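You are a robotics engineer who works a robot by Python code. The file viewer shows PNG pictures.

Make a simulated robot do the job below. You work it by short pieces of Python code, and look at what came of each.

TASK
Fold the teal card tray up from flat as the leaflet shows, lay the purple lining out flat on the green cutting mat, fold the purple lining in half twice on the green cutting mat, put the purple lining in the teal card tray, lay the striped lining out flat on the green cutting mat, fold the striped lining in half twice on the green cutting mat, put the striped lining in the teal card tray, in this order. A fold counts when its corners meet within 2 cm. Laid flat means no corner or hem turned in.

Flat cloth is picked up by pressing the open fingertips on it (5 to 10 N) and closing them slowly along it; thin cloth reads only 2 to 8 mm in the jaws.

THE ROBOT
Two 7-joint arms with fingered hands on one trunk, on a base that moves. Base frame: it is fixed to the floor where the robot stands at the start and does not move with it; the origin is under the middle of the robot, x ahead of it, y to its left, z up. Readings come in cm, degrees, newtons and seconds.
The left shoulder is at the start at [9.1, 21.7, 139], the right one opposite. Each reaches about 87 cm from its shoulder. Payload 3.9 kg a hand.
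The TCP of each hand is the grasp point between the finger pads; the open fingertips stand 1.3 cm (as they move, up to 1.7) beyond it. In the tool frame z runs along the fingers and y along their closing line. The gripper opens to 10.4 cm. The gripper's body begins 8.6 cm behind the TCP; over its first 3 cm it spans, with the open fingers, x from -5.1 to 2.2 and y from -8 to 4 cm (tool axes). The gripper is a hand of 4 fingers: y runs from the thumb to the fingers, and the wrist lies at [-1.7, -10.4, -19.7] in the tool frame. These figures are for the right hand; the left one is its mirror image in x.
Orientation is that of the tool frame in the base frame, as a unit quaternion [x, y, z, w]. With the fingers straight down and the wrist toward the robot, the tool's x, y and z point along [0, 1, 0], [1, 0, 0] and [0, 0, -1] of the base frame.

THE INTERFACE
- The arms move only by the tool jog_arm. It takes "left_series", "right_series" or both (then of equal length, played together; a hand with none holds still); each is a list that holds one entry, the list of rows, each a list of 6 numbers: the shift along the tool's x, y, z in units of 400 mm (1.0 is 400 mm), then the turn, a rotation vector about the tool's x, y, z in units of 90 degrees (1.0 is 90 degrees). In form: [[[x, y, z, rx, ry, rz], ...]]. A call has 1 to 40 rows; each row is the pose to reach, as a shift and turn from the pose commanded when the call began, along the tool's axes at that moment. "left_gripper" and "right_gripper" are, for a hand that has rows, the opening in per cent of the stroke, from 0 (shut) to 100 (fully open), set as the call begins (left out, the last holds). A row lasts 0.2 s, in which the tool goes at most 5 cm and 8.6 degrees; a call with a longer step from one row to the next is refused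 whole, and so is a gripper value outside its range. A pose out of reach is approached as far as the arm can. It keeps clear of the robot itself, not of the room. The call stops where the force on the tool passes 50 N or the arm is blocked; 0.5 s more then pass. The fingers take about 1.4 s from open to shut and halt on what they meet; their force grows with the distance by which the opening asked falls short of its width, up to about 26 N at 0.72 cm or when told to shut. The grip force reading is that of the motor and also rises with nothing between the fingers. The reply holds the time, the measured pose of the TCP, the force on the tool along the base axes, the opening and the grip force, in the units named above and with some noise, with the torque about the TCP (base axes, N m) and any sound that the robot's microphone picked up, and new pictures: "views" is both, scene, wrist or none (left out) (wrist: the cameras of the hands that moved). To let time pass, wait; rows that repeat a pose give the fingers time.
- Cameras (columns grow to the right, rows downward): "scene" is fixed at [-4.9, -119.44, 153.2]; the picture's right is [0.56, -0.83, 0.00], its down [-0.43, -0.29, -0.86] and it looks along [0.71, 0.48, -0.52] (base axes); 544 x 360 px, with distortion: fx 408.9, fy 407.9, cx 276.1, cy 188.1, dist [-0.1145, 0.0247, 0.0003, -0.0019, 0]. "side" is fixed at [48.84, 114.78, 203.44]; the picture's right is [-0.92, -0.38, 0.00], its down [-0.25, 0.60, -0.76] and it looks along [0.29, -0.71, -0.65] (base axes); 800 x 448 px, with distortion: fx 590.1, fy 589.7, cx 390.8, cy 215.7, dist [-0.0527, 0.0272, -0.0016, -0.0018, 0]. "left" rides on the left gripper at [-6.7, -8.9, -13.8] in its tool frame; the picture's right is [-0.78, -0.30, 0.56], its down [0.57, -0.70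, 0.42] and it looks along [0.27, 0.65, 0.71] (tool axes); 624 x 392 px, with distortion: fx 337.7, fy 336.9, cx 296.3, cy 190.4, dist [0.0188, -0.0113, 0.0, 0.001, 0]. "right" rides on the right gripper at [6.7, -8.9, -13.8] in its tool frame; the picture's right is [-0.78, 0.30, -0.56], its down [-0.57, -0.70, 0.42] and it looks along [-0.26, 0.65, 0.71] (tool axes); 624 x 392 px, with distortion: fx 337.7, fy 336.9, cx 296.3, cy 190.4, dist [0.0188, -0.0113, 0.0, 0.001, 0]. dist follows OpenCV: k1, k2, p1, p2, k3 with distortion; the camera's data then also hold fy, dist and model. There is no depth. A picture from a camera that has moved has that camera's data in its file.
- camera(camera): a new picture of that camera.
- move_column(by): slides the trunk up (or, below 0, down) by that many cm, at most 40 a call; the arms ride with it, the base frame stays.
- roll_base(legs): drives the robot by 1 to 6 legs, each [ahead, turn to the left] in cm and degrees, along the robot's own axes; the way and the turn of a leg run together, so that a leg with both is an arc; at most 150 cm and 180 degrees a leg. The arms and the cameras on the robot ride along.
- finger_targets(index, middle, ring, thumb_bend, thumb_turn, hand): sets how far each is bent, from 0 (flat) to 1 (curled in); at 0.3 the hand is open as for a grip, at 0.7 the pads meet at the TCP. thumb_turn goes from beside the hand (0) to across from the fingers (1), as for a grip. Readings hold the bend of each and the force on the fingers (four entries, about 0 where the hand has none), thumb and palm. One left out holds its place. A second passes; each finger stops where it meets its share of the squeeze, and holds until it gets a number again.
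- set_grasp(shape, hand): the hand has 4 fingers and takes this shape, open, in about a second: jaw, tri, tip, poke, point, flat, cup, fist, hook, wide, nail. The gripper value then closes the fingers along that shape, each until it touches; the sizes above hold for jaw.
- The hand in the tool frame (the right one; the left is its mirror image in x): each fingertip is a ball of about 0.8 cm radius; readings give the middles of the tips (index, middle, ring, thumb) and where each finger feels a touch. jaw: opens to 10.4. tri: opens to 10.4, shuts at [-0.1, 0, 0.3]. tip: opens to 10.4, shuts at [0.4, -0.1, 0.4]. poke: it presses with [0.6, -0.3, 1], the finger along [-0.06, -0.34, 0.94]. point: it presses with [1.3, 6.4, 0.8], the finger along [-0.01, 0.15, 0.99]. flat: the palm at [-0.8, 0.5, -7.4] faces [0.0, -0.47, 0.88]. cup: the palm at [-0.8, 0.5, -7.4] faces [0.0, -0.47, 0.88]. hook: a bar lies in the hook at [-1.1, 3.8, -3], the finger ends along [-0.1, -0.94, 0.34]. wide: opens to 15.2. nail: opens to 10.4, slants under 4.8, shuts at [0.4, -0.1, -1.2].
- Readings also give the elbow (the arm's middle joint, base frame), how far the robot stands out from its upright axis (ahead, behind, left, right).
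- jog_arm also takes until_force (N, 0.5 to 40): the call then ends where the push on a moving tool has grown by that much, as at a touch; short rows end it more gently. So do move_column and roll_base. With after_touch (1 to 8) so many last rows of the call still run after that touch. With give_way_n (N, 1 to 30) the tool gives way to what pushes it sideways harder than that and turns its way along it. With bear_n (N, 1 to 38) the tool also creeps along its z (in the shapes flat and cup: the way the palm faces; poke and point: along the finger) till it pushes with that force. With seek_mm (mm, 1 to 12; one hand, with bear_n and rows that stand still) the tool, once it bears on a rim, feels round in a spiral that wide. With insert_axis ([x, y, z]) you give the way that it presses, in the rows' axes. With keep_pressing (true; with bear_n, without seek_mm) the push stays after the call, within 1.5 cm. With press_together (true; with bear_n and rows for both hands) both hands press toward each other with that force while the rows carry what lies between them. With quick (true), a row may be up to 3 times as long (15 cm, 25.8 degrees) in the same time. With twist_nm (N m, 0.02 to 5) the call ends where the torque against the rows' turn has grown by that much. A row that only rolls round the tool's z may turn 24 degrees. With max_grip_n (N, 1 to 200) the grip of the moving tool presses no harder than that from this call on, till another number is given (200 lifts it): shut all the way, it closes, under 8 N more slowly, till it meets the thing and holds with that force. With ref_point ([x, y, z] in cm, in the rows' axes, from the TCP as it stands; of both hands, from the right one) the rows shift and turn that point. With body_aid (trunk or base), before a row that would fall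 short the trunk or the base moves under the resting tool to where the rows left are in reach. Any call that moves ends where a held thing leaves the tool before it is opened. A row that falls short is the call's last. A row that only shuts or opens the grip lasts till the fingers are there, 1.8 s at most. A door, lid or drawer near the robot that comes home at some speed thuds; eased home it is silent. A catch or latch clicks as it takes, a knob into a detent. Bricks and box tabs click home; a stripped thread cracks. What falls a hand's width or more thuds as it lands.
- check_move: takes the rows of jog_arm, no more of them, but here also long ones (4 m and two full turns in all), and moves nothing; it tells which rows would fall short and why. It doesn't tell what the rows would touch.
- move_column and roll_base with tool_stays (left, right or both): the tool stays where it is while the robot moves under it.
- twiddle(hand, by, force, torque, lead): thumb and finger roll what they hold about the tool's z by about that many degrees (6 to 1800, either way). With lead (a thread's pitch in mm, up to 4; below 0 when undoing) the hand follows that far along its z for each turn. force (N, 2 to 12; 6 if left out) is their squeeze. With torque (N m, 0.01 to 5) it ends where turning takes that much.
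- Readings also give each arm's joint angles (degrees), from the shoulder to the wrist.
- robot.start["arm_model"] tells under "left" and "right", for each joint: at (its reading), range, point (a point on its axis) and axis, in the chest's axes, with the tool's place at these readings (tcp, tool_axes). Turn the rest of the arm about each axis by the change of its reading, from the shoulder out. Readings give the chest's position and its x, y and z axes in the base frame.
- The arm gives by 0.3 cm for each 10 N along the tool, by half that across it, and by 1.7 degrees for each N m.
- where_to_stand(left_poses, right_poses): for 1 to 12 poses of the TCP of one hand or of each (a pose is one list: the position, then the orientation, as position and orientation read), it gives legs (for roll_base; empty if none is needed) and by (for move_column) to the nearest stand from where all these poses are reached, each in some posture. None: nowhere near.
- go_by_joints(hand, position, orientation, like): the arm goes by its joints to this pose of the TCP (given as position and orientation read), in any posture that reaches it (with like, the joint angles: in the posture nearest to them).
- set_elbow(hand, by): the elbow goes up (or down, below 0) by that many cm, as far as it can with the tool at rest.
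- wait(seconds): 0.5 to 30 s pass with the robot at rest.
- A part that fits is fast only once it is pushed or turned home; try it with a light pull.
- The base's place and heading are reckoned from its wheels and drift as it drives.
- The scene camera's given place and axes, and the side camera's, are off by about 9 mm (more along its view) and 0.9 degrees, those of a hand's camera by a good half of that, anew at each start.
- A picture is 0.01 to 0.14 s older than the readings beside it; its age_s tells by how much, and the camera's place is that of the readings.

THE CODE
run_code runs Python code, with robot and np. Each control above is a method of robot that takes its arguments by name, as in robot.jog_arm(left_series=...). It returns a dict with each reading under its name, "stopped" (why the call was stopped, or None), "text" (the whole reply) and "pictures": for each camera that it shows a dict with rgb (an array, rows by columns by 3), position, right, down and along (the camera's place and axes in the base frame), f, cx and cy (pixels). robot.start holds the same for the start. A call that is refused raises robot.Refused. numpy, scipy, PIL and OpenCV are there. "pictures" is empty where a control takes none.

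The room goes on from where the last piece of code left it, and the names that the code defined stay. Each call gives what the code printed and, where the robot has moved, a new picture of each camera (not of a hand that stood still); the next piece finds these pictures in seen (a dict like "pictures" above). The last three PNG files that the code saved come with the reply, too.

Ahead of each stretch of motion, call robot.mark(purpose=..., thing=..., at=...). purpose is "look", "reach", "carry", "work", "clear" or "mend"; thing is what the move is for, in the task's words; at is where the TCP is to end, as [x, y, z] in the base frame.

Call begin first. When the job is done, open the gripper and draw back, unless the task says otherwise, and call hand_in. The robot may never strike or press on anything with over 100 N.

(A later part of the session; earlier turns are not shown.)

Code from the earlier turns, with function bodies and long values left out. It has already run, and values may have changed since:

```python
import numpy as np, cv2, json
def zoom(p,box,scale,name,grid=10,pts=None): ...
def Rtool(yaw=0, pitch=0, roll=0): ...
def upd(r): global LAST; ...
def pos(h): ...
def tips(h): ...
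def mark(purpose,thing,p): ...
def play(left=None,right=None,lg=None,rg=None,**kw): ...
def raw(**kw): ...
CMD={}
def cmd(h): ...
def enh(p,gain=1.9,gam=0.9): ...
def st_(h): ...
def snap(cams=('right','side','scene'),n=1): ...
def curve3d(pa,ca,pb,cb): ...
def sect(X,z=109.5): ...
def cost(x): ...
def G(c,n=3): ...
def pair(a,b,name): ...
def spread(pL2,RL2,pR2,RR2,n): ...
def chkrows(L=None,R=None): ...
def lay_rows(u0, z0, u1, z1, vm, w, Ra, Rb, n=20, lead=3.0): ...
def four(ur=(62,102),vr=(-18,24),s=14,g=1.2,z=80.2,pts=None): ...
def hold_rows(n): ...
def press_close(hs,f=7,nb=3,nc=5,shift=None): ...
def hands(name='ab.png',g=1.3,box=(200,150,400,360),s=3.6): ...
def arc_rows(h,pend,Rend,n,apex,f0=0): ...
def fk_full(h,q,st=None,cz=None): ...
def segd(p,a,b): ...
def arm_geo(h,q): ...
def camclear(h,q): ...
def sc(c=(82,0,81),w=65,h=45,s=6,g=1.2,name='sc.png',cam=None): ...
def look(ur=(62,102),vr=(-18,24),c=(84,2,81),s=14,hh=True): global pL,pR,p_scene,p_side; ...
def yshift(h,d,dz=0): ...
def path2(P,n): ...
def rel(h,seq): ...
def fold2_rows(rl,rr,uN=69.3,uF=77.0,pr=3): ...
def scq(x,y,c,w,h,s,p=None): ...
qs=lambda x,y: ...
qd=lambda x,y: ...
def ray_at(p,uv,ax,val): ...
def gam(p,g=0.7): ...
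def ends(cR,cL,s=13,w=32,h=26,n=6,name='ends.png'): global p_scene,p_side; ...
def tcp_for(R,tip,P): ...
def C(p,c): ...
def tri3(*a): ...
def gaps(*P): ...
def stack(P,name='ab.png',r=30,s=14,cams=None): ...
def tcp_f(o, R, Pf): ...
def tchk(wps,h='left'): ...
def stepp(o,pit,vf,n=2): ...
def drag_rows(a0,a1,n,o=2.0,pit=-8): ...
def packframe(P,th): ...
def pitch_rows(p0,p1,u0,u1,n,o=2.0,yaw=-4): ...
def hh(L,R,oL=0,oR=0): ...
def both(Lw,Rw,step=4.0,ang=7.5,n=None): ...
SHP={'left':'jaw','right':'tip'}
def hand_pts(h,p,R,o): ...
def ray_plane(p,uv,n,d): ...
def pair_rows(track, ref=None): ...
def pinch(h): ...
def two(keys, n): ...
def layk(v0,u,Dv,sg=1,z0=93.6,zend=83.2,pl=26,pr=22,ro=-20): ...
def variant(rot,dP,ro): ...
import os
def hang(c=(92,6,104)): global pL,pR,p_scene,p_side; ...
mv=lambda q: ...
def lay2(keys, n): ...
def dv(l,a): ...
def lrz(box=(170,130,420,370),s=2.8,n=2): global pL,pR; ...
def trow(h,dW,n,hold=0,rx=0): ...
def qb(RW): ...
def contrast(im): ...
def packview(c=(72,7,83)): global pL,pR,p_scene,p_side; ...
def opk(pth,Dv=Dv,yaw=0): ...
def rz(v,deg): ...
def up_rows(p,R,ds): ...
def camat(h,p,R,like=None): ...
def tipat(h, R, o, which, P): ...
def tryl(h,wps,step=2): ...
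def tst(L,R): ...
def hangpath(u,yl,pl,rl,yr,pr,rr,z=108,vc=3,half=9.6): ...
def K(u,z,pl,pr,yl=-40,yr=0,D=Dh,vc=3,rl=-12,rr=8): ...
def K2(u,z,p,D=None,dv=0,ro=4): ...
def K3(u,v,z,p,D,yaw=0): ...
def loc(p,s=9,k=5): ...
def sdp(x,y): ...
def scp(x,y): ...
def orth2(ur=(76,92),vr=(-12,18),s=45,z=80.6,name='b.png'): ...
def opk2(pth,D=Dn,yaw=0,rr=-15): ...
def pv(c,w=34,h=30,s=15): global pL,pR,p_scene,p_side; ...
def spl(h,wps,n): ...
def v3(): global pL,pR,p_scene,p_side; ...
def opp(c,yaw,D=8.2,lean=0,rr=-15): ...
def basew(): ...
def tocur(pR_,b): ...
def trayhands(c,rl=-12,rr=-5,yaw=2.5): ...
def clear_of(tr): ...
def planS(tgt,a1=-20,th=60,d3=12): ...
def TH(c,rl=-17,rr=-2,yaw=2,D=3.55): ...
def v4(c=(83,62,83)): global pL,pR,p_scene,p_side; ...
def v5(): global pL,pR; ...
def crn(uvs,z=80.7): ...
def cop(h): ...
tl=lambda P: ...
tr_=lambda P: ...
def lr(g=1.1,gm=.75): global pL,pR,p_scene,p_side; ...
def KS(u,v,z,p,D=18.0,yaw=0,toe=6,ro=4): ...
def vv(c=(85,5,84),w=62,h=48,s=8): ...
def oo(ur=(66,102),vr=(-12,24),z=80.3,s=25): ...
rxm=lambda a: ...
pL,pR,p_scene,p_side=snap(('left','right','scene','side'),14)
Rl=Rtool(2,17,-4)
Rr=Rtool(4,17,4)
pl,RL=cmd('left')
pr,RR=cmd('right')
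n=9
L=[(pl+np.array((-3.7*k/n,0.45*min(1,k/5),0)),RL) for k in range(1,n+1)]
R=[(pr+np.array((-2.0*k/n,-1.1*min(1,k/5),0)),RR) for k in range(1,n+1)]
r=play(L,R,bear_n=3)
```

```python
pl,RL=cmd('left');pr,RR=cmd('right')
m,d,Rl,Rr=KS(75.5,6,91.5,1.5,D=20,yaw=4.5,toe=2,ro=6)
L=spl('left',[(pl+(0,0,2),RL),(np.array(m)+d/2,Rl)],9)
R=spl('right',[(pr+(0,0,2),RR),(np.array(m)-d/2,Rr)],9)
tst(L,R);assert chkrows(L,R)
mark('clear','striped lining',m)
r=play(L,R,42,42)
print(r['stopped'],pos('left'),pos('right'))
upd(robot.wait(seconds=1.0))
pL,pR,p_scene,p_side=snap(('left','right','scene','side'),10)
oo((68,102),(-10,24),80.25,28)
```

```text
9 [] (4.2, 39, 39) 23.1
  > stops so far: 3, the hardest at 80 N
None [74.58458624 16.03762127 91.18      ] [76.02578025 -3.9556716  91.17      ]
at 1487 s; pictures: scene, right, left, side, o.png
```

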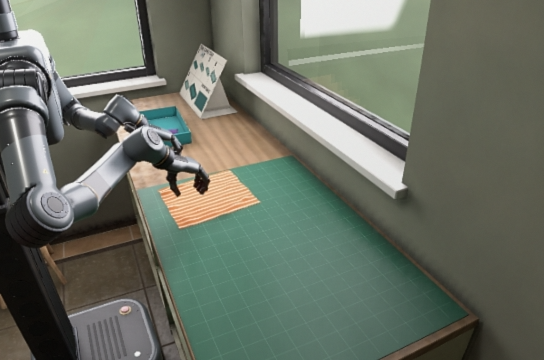

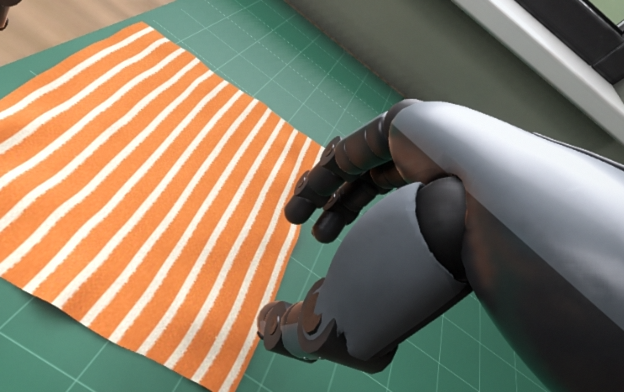

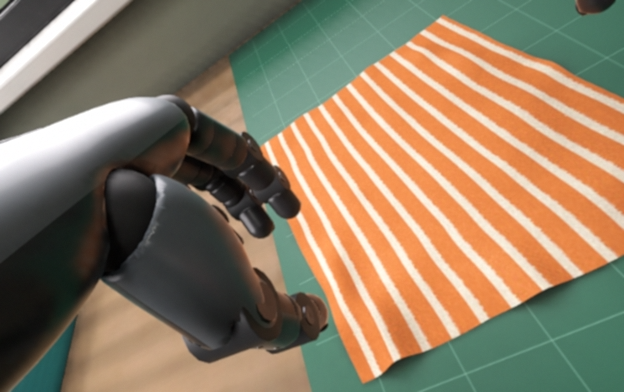

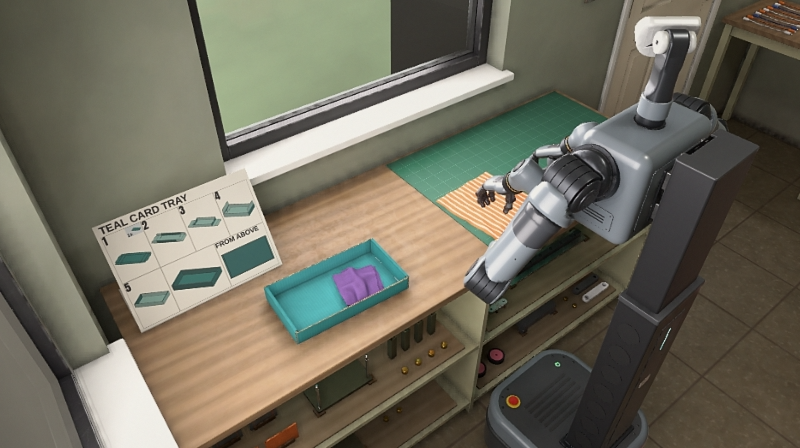

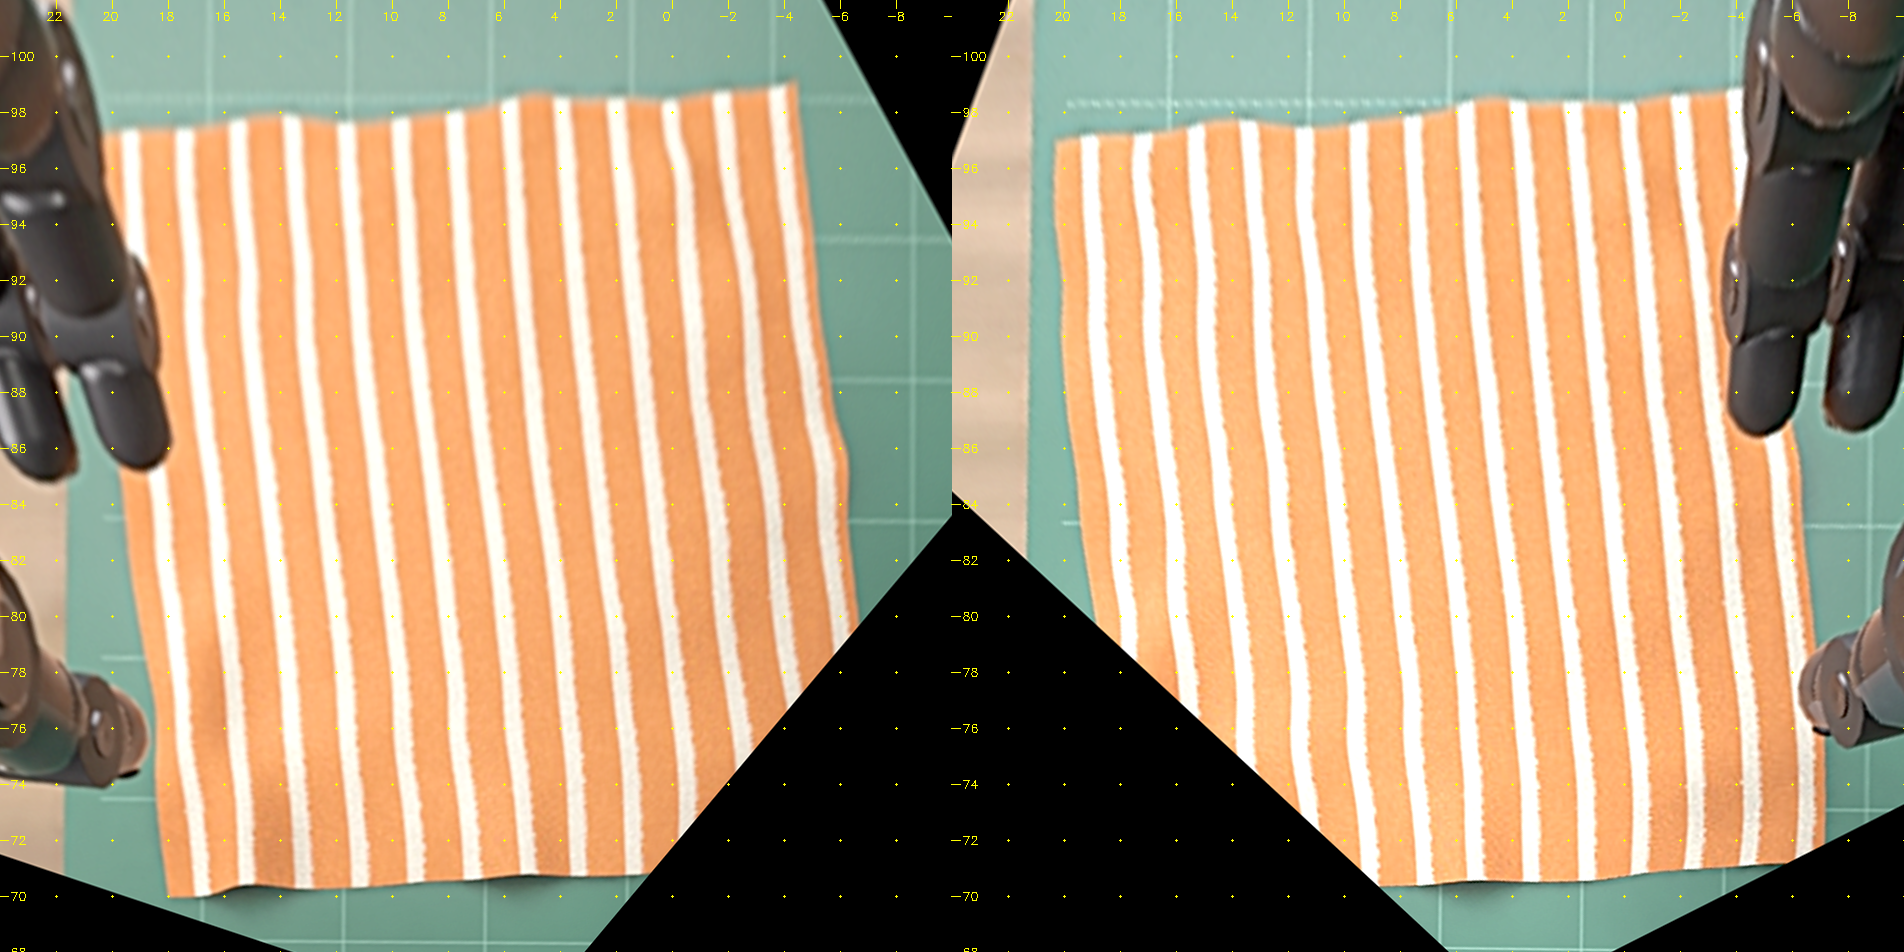

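```python
Rl=Rtool(3.4-2,2.0,-6);Rr=Rtool(3.4+2,2.0,6)
pl=np.array((83.95,15.45,82.2));pr=np.array((84.97,-2.0,82.2))
L=spl('left',[(pl+(-2.5,0.3,5.5),Rl),(pl+(0,0,1.5),Rl),(pl,Rl)],11);R=spl('right',[(pr+(-2.5,-0.3,5.5),Rr),(pr+(0,0,1.5),Rr),(pr,Rr)],11)
tst(L,R);assert chkrows(L,R)
mark('reach','striped lining',(pl+pr)/2)
r=play(L,R,42,42)
print(r['stopped'],pos('left'),pos('right'));print(tips('left'));print(tips('right'))
lr();oo((68,102),(-10,24),80.25,28)
```

```text
11 [] (1.7, 39, 39) 19.7
  > stops so far: 3, the hardest at 80 N
None [83.86903295 15.59405697 82.31      ] [85.06554056 -1.74387744 82.35      ]
[[86.80050868 14.73154531 82.08500297]
 [86.80196427 16.76819039 81.93983174]
 [86.79407887 18.93628754 81.99172167]
 [80.76973874 15.49584744 81.95711144]]
[[87.8939274  -0.53639989 82.09855245]
 [88.20624955 -2.59171926 81.95186518]
 [88.26143742 -4.59472626 82.11653844]
 [81.98464453 -1.99630056 82.03557642]]
at 1490 s; pictures: scene, right, left, side, lr.png, o.png
```

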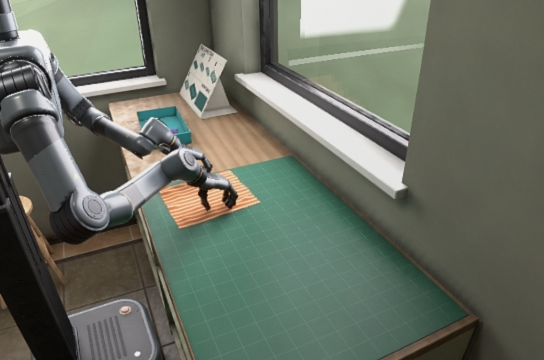

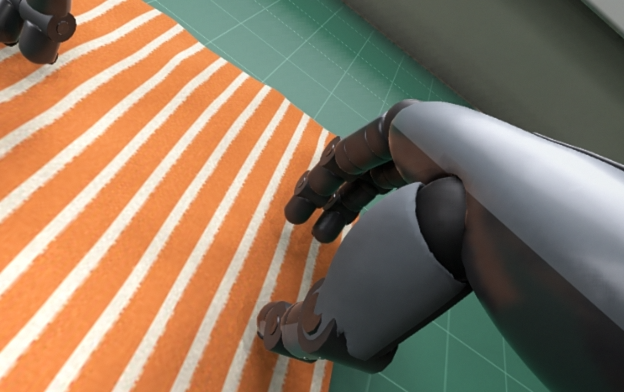

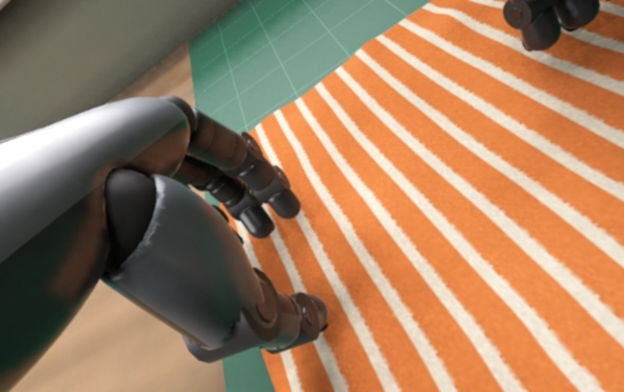

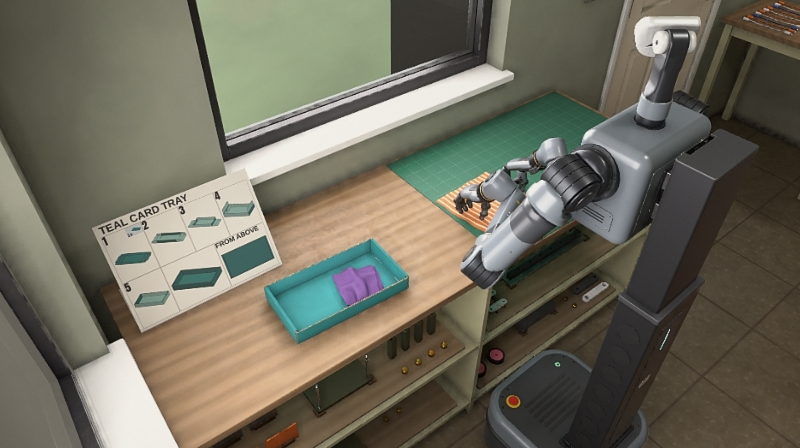

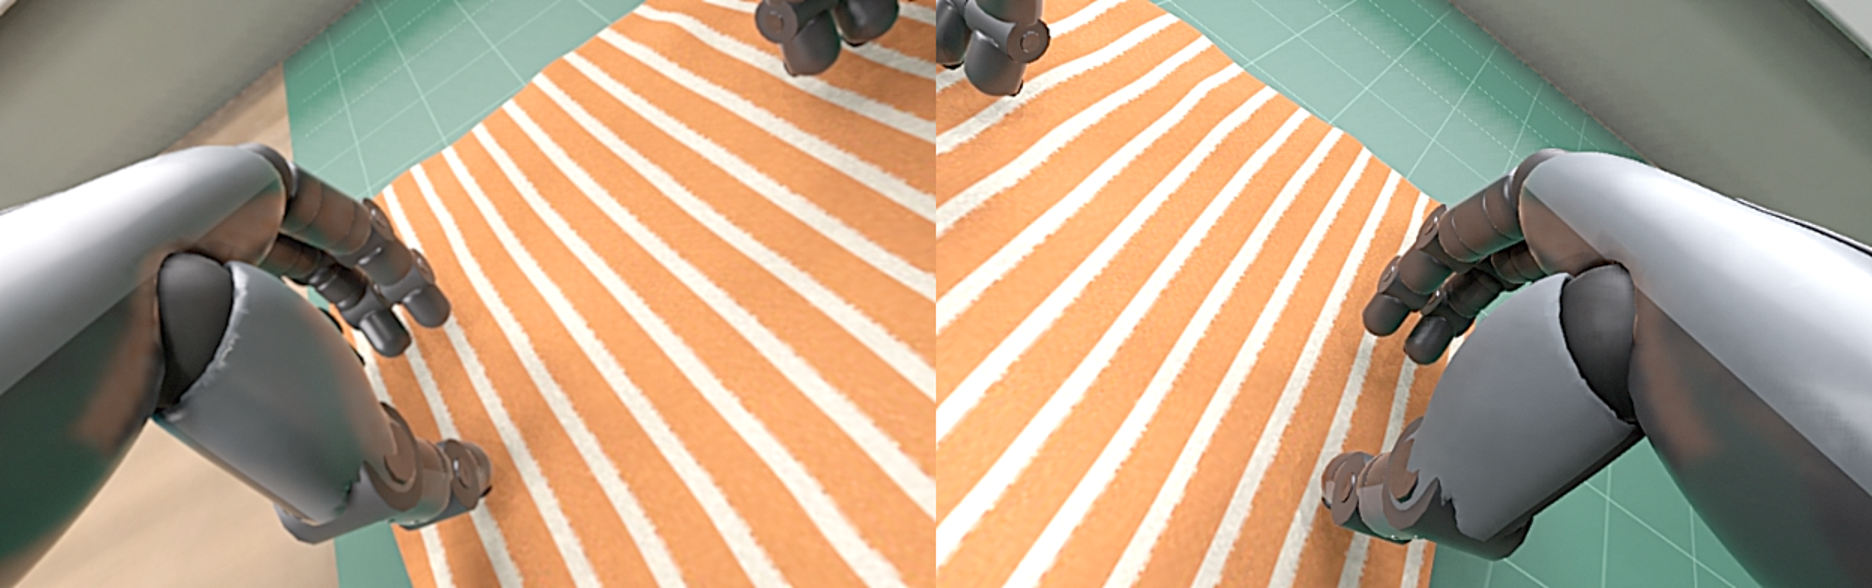

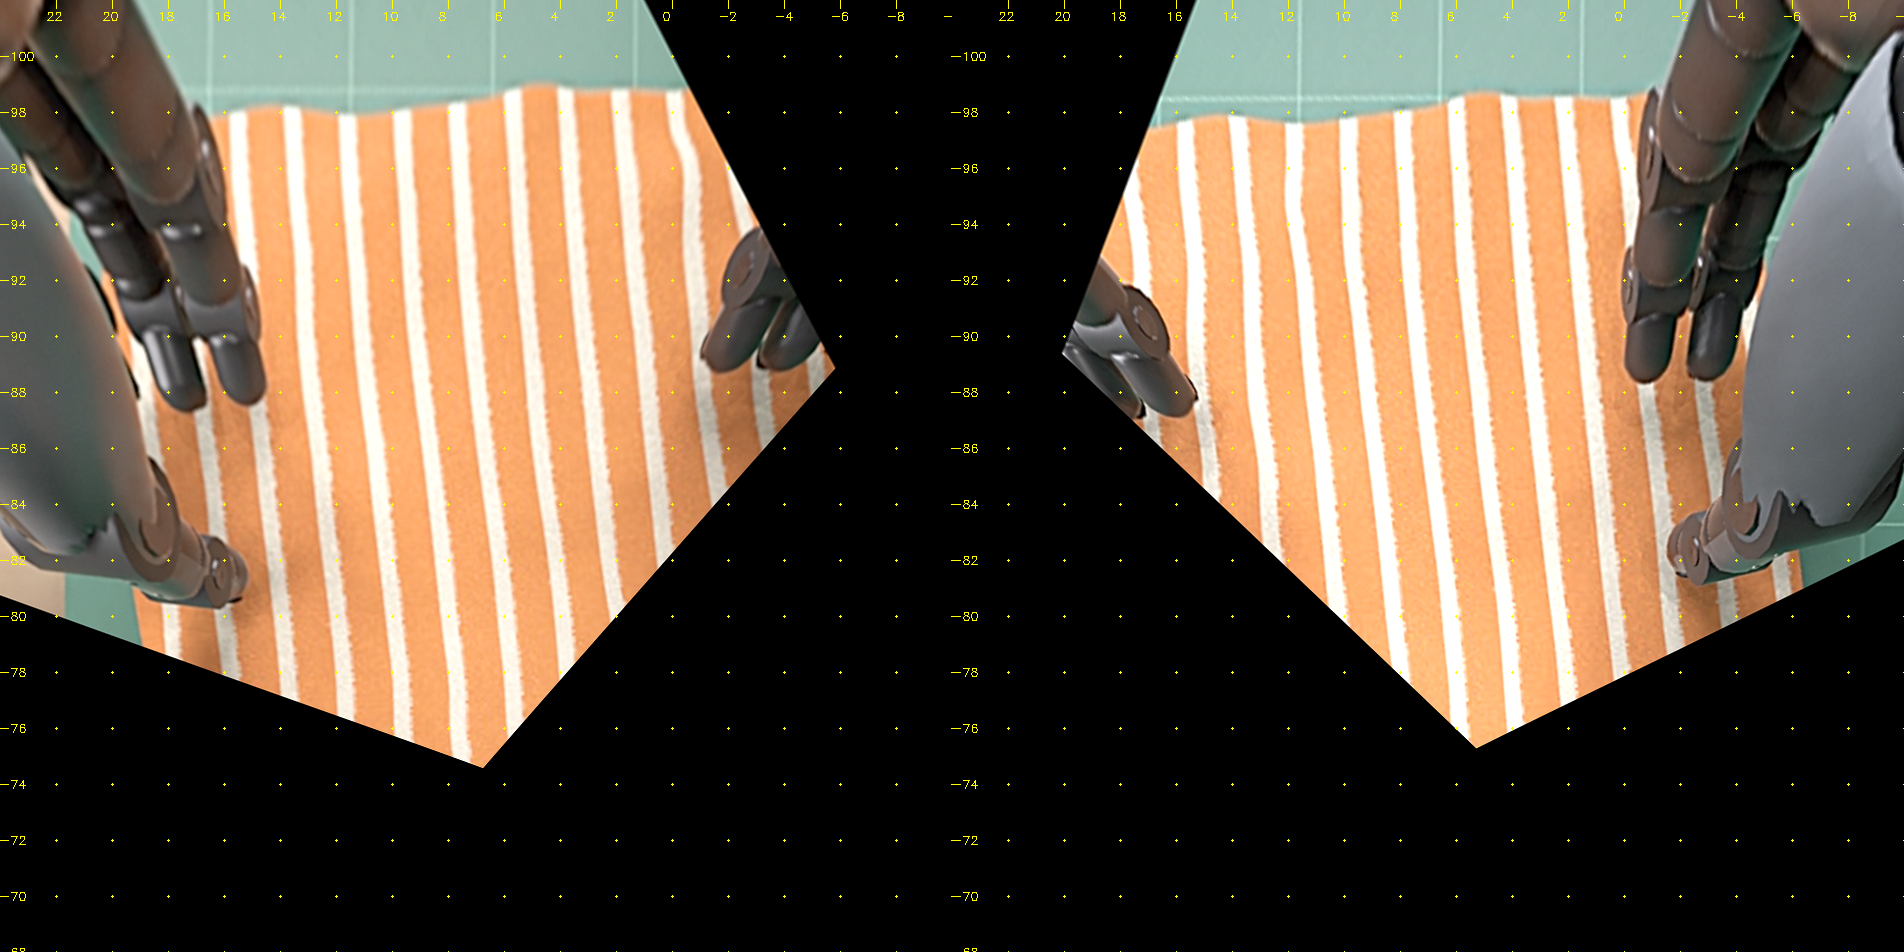

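```python
Rl=Rtool(5,2.0,-6);Rr=Rtool(6.4,2.0,6)
pl=np.array((84.1,15.45,81.65));pr=np.array((84.92,-2.15,81.6))
L=spl('left',[(pl,Rl)],3);R=spl('right',[(pr,Rr)],3)
tst(L,R);assert chkrows(L,R)
r=play(L,R)
r=raw(left_series=hold_rows(3),right_series=hold_rows(3),bear_n=6);CMD['left']=CMD['right']=None
print(tips('left'));print(tips('right'));print(cop('left'),cop('right'));st_('left');st_('right')
```

```text
3 [] (1.4, 39, 39) 17.6
  > stops so far: 3, the hardest at 80 N
  > stops so far: 3, the hardest at 80 N
[[87.06826265 14.58289769 81.3930969 ]
 [86.95089195 16.6164748  81.25242613]
 [86.81585109 18.78025739 81.30907313]
 [81.00352912 14.99297911 81.24633003]]
[[87.62942977 -1.02534995 81.33950656]
 [87.98041147 -3.07394301 81.18628009]
 [88.07465437 -5.07592243 81.34564338]
 [81.72214216 -2.60017569 81.19675844]]
(array([0.4, 0.8, 9.7]), array([-3.4,  0.1])) (array([0.1, 0.4, 6.5]), array([-2.9, -0.5]))
left 1491.5 None p [84.09 15.27 81.61] F [0.4 0.8 9.7] open 4.39 grip 0.0 ff [0.0, 0.0, 0.0, 0.1, 0.0, 0.1] bend [0.54, 0.53, 0.53, 0.53, 1.0]
right 1491.5 None p [84.83 -2.29 81.6 ] F [0.1 0.4 6.5] open 4.32 grip 0.1 ff [0.0, 0.1, 0.0, 0.1, 0.2, 0.1] bend [0.54, 0.53, 0.54, 0.54, 1.0]
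at 1492 s; pictures: scene, right, left, side
```

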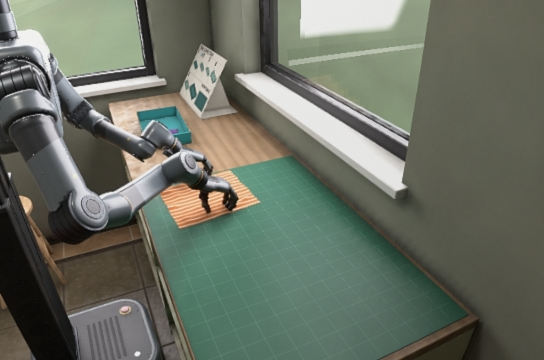

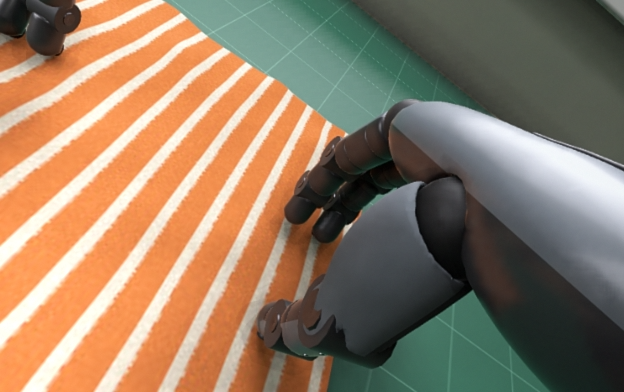

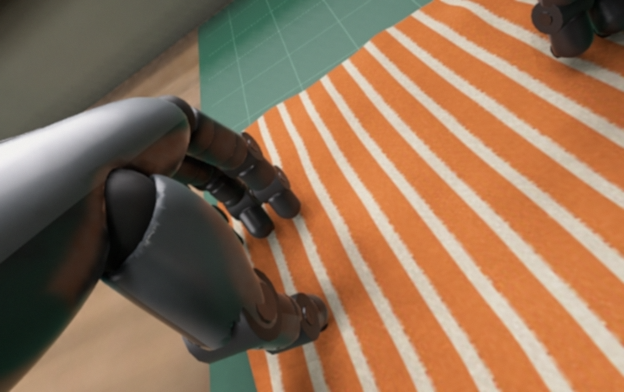

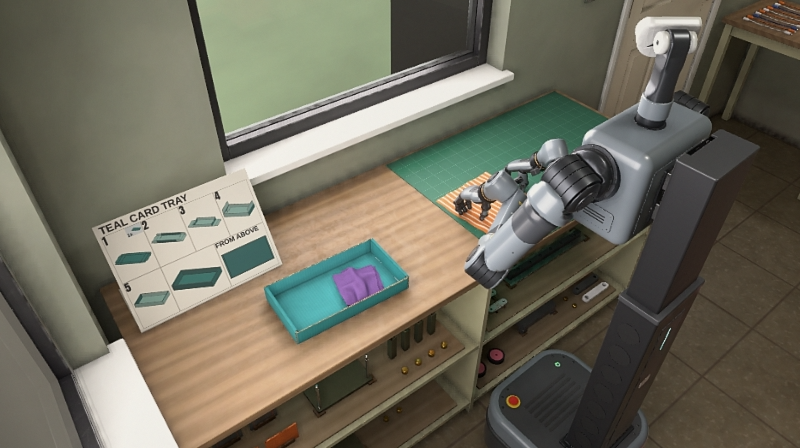

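```python
r=raw(left_series=trow('left',(0,0,0),2,2,1.5),right_series=trow('right',(0,0,0),2,2,1.2),bear_n=6.5);CMD['left']=CMD['right']=None
print(tips('left'));print(tips('right'));print(cop('left'),cop('right'));st_('left');st_('right')
```

```text
> stops so far: 3, the hardest at 80 N
[[87.1996946  14.59722061 81.35006152]
 [86.95898915 16.57983685 81.20413792]
 [86.95669047 18.7952447  81.27168629]
 [81.13439231 15.02300557 81.31113342]]
[[87.66388777 -0.93398395 81.41071079]
 [87.87657626 -2.93970655 81.37549063]
 [88.11210907 -4.98406824 81.44697171]
 [81.90188236 -2.56810266 81.46683264]]
(array([ 0.2, -0.6,  4.2]), array([1.7, 1.8])) (array([-0.2,  1.6,  5.2]), array([ 2.9, -0.1]))
left 1492.6 None p [84.23 15.29 81.62] F [ 0.2 -0.6  4.2] open 4.45 grip 0.0 ff [0.0, 1.4, 0.1, 0.1, 0.1, 0.0] bend [0.54, 0.54, 0.53, 0.52, 1.0]
right 1492.6 None p [84.86 -2.2  81.72] F [-0.2  1.6  5.2] open 4.42 grip 0.1 ff [0.1, 0.0, 0.0, 0.0, 0.1, 0.1] bend [0.54, 0.54, 0.54, 0.52, 1.0]
at 1493 s; pictures: scene, side
```

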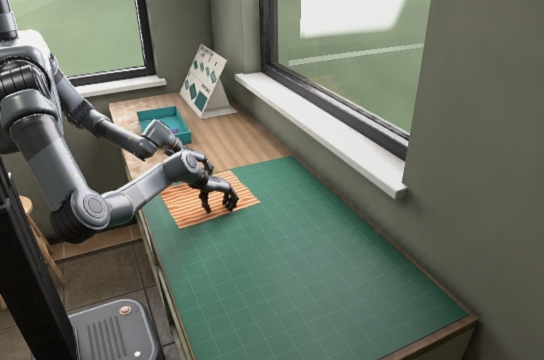

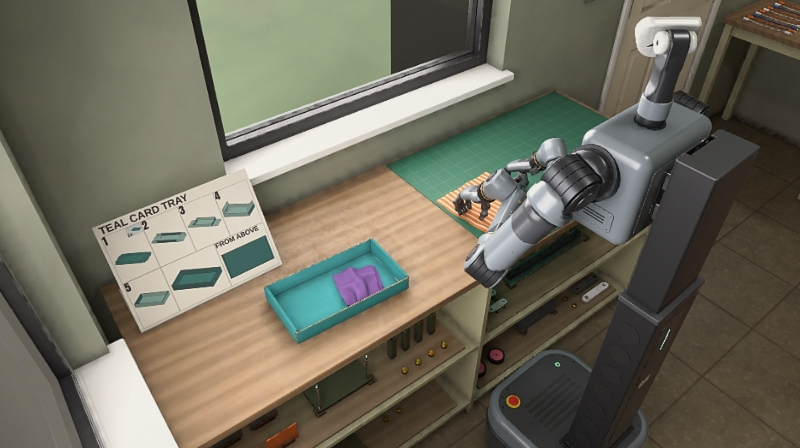

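```python
r=raw(left_series=trow('left',(-0.1,0,0),1,3,-0.55),right_series=trow('right',(0,0,0),1,3,-0.6),bear_n=8);CMD['left']=CMD['right']=None
print(tips('left'));print(tips('right'));print(cop('left'),cop('right'));st_('left');st_('right')
```

```text
> stops so far: 3, the hardest at 80 N
[[87.05257455 14.61553864 81.37930465]
 [87.02135678 16.62992992 81.18270048]
 [86.80880839 18.81340716 81.2951742 ]
 [81.03494217 15.07328089 81.30010518]]
[[87.65441042 -0.9333814  81.44660873]
 [87.90233168 -2.91140839 81.28246154]
 [88.11198299 -4.98222255 81.5005786 ]
 [81.92533757 -2.56177827 81.40855754]]
(array([ 0.9, -0.4,  8.8]), array([-1.1,  0.8])) (array([-0.6,  1.2,  8.5]), array([ 0.4, -0.6]))
left 1493.9 None p [84.08 15.31 81.63] F [ 0.9 -0.4  8.8] open 4.3 grip 0.0 ff [0.0, 1.1, 0.1, 0.0, 0.0, 0.0] bend [0.54, 0.53, 0.53, 0.54, 1.0]
right 1493.9 None p [84.86 -2.2  81.74] F [-0.6  1.2  8.5] open 4.33 grip 0.0 ff [0.0, 0.0, 0.1, 0.0, 0.0, 0.0] bend [0.54, 0.54, 0.54, 0.53, 1.0]
at 1494 s; pictures: scene, side
```

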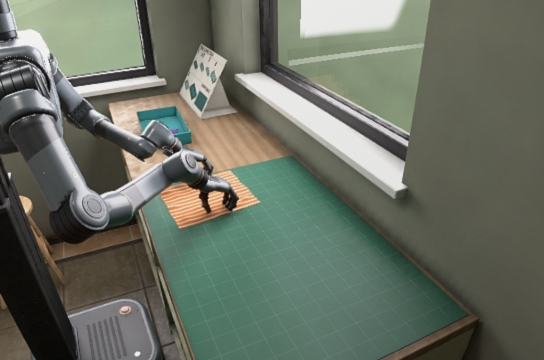

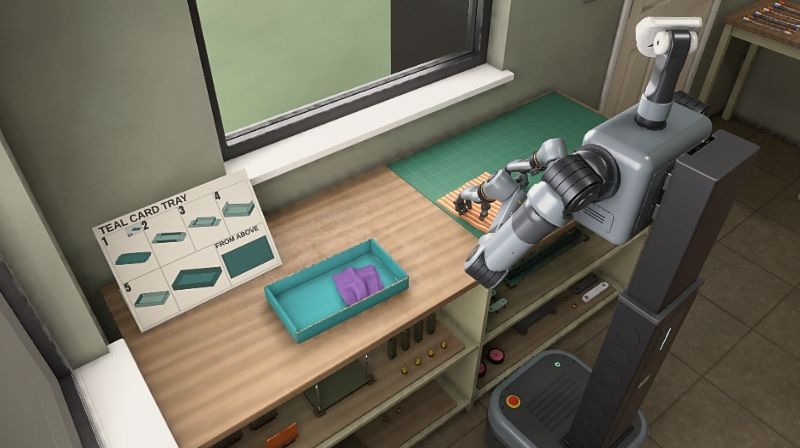

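```python
mark('work','striped lining',(84.5,6.5,81.7))
r=raw(left_series=hold_rows(8),right_series=hold_rows(8),left_gripper=0.,right_gripper=0.,bear_n=7);CMD['left']=CMD['right']=None
print(tips('left'));print(tips('right'));print(cop('left'),cop('right'));st_('left');st_('right')
vv((84,6,83));oo((68,102),(-10,24),80.25,28)
```

```text
> stops so far: 3, the hardest at 80 N
[[84.96958485 14.64912945 81.26025334]
 [84.56492584 16.34562008 81.19803911]
 [83.98567175 18.13769271 81.41237622]
 [82.94022235 15.19417087 81.22260084]]
[[85.47605468 -1.4205285  81.33130671]
 [85.51559403 -3.17167637 81.17730096]
 [85.30041466 -5.02458837 81.23129144]
 [83.81701742 -2.35745218 81.20854934]]
(array([ 1.5, -0.5,  8.7]), array([0.2, 1.2])) (array([-0.6,  0.5,  8.7]), array([-0.1, -0.8]))
left 1496.0 None p [84.08 15.3  81.67] F [ 1.5 -0.5  8.7] open 0.0 grip 0.0 ff [0.0, 2.9, 0.0, 0.1, 0.1, 0.0] bend [0.68, 0.71, 0.72, 0.7, 1.0]
right 1496.0 None p [84.95 -2.19 81.66] F [-0.6  0.5  8.7] open 0.0 grip 0.0 ff [0.0, 0.0, 0.1, 0.0, 0.1, 0.1] bend [0.7, 0.71, 0.72, 0.69, 1.0]
at 1505 s; pictures: scene, right, left, side, lr.png, a.png, o.png
```

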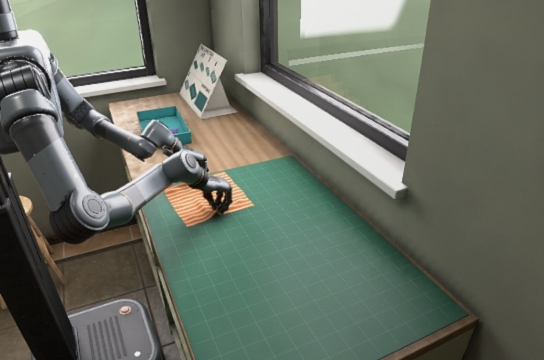

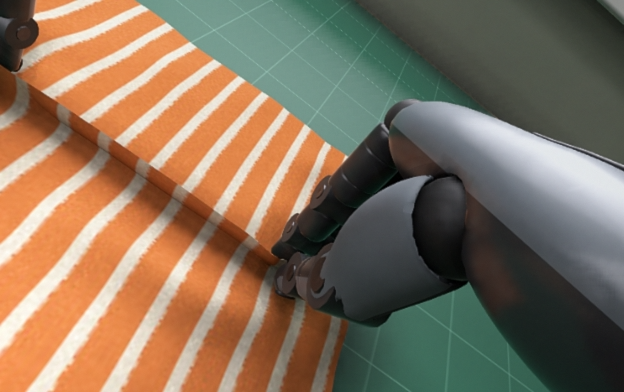

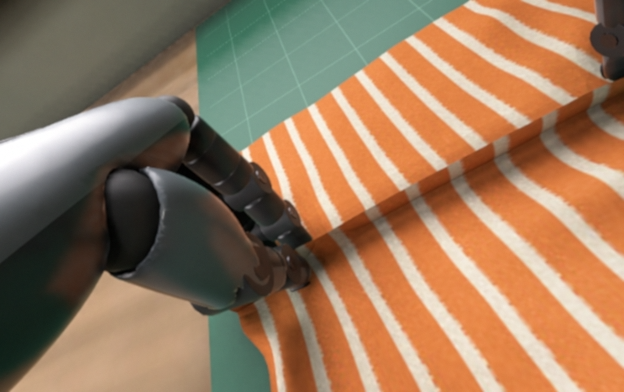

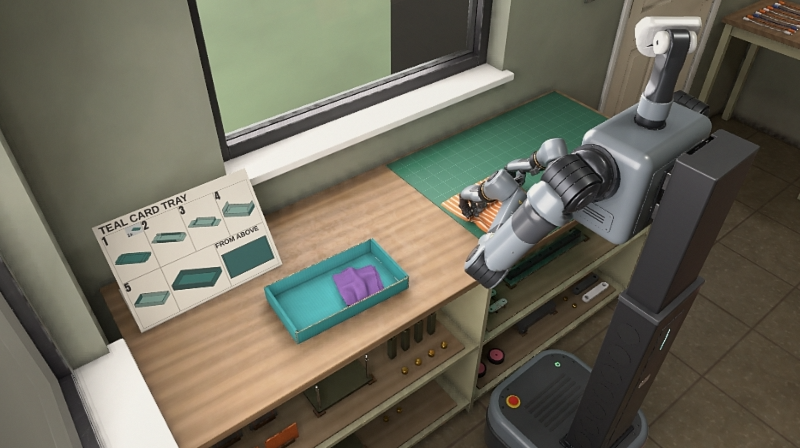

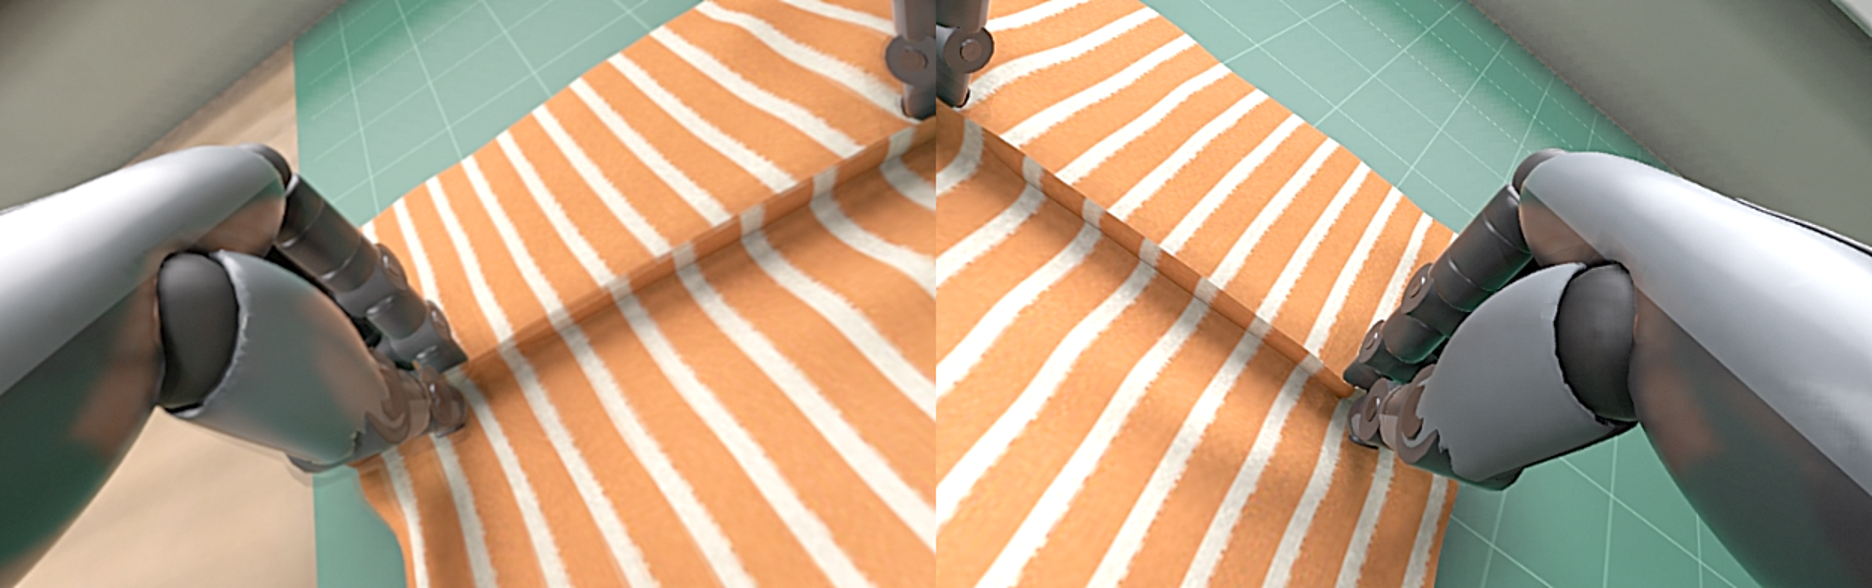

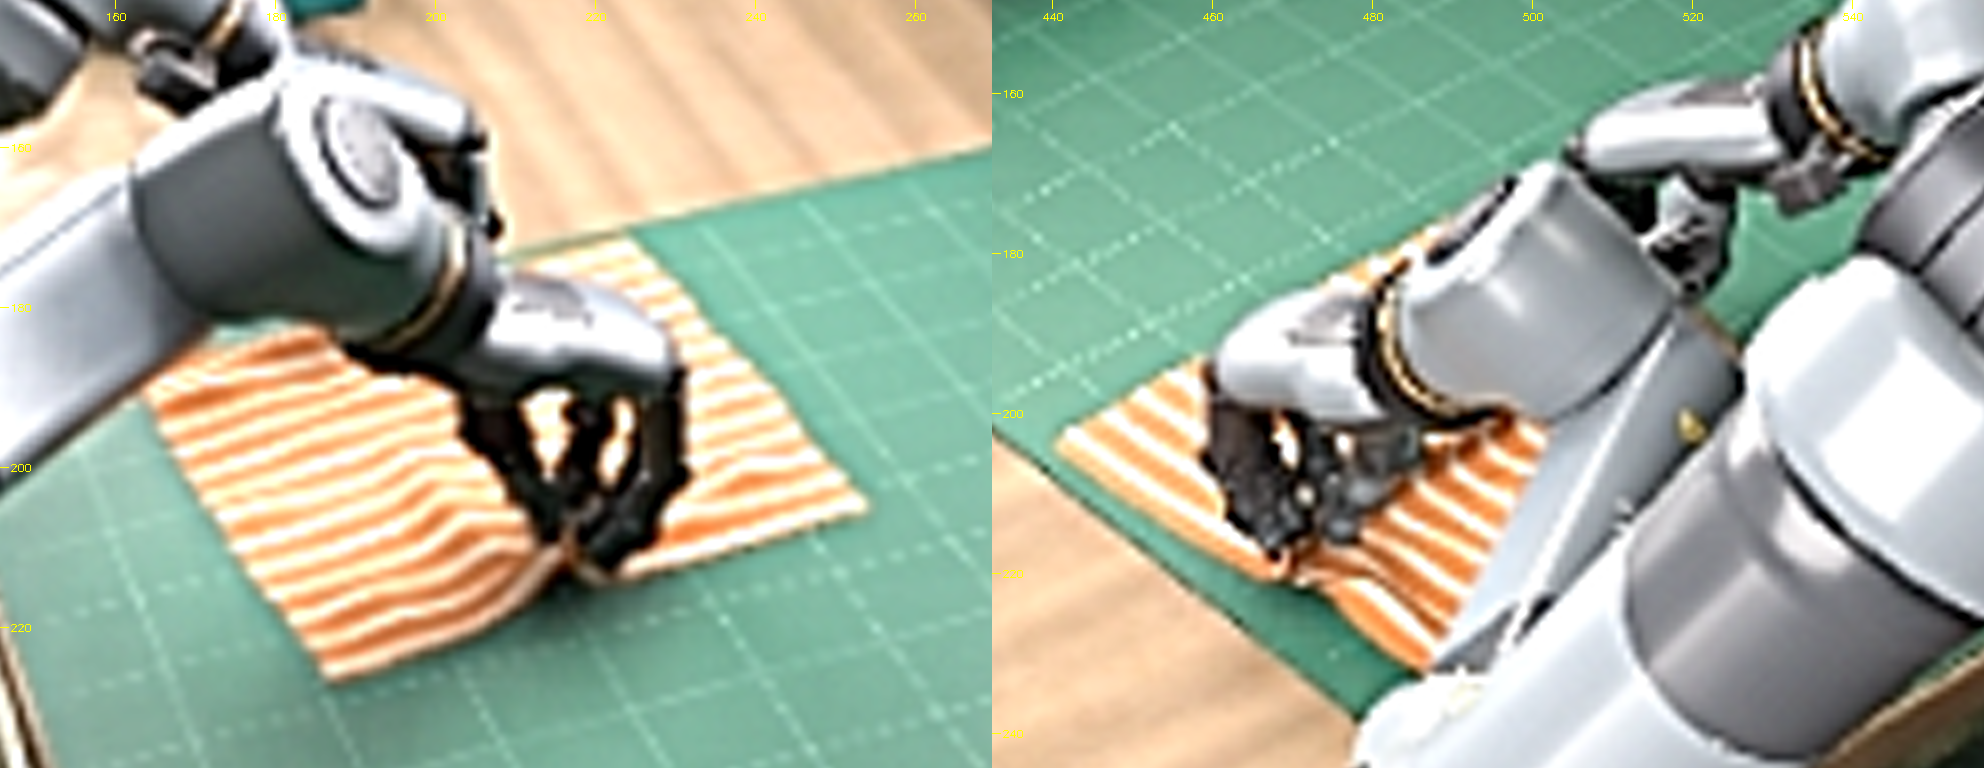

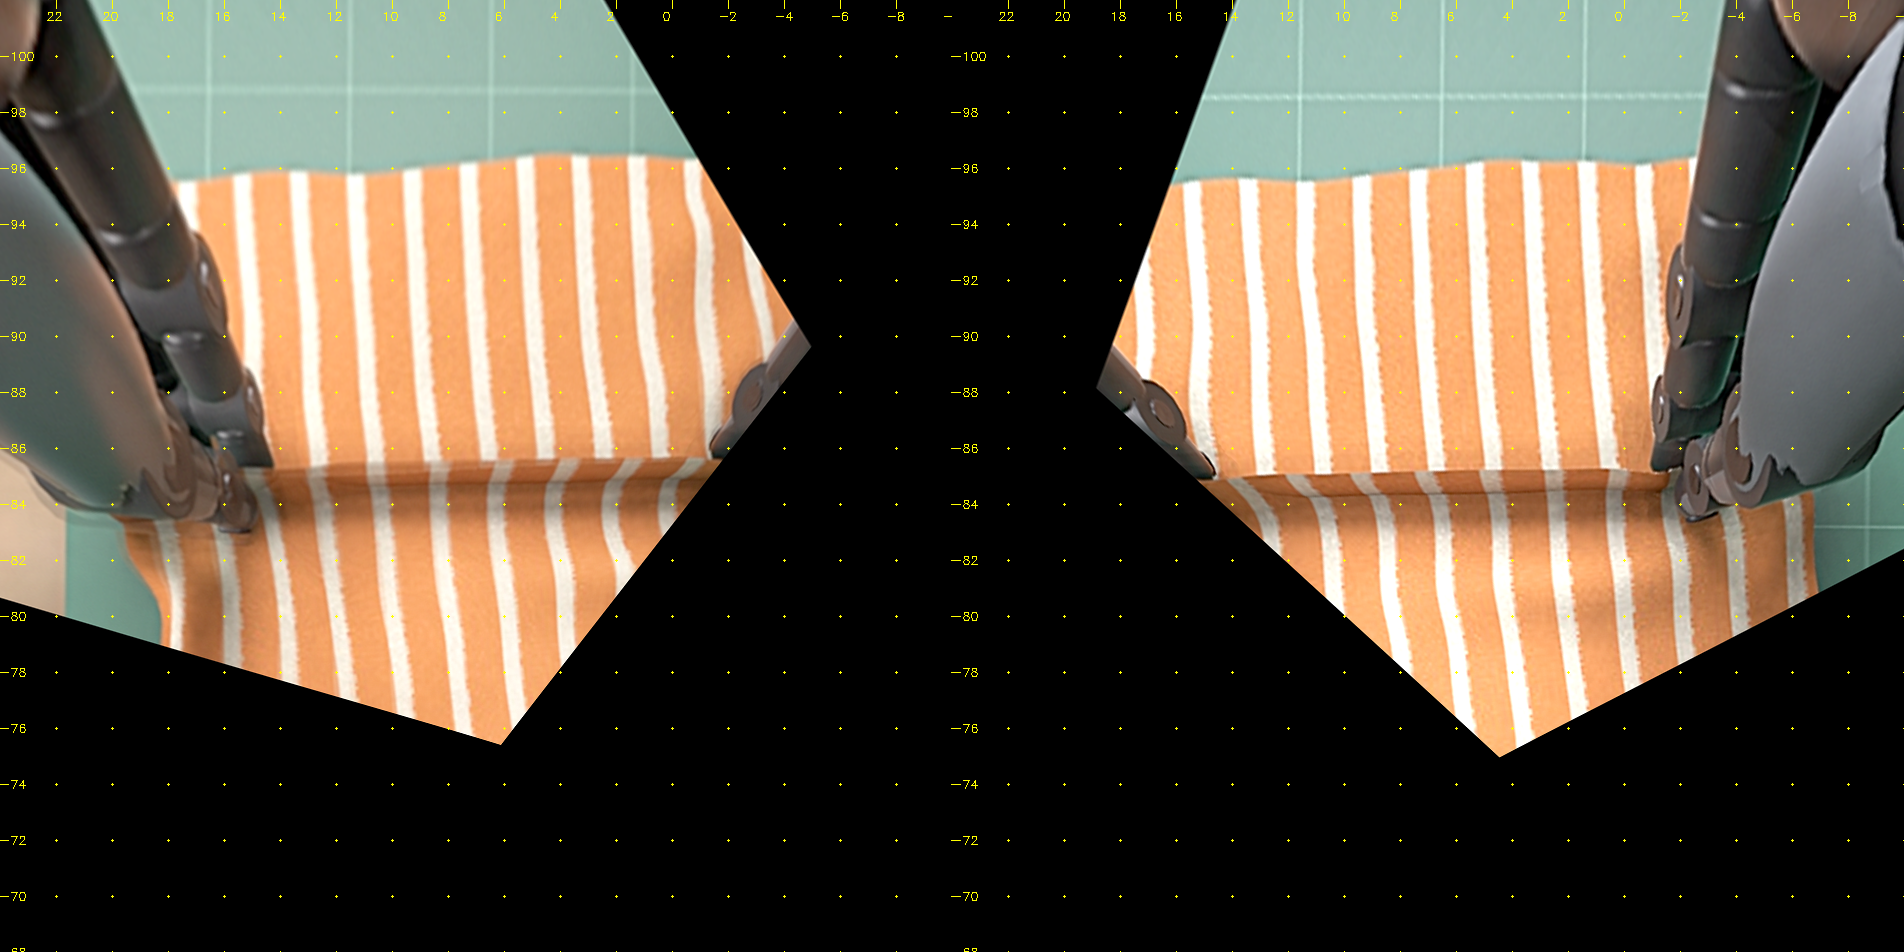

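```python
pl,RL=cmd('left');pr,RR=cmd('right');print(pl,pr)
zs=[0.4,1.0,1.8,2.7,3.5]
L=[(pl+np.array((0.2*z,-0.03*z,z)),RL) for z in zs];R=[(pr+np.array((0.2*z,0.03*z,z)),RR) for z in zs]
assert chkrows(L,R)
r=play(L,R)
st_('left');st_('right')
lr();sc((84,6,84),w=50,h=40,s=9,g=1.2)
```

```text
[84.05751323 15.2928944  81.41190453] [84.95619521 -2.18888049 81.40086968]
  > stops so far: 3, the hardest at 80 N
left 1512.0 None p [84.83 15.04 85.23] F [0.2 0.  0.1] open 0.0 grip 12.1 ff [0.1, 0.1, 0.0, 0.1, 0.1, 0.0] bend [0.69, 0.7, 0.72, 0.7, 1.0]
right 1512.0 None p [85.71 -2.17 85.13] F [ 0.1 -0.3 -0.3] open 0.0 grip 25.5 ff [0.1, 0.0, 0.0, 0.1, 0.0, 0.0] bend [0.7, 0.71, 0.72, 0.7, 1.0]
at 1514 s; pictures: scene, right, left, side, lr.png, sc.png
```

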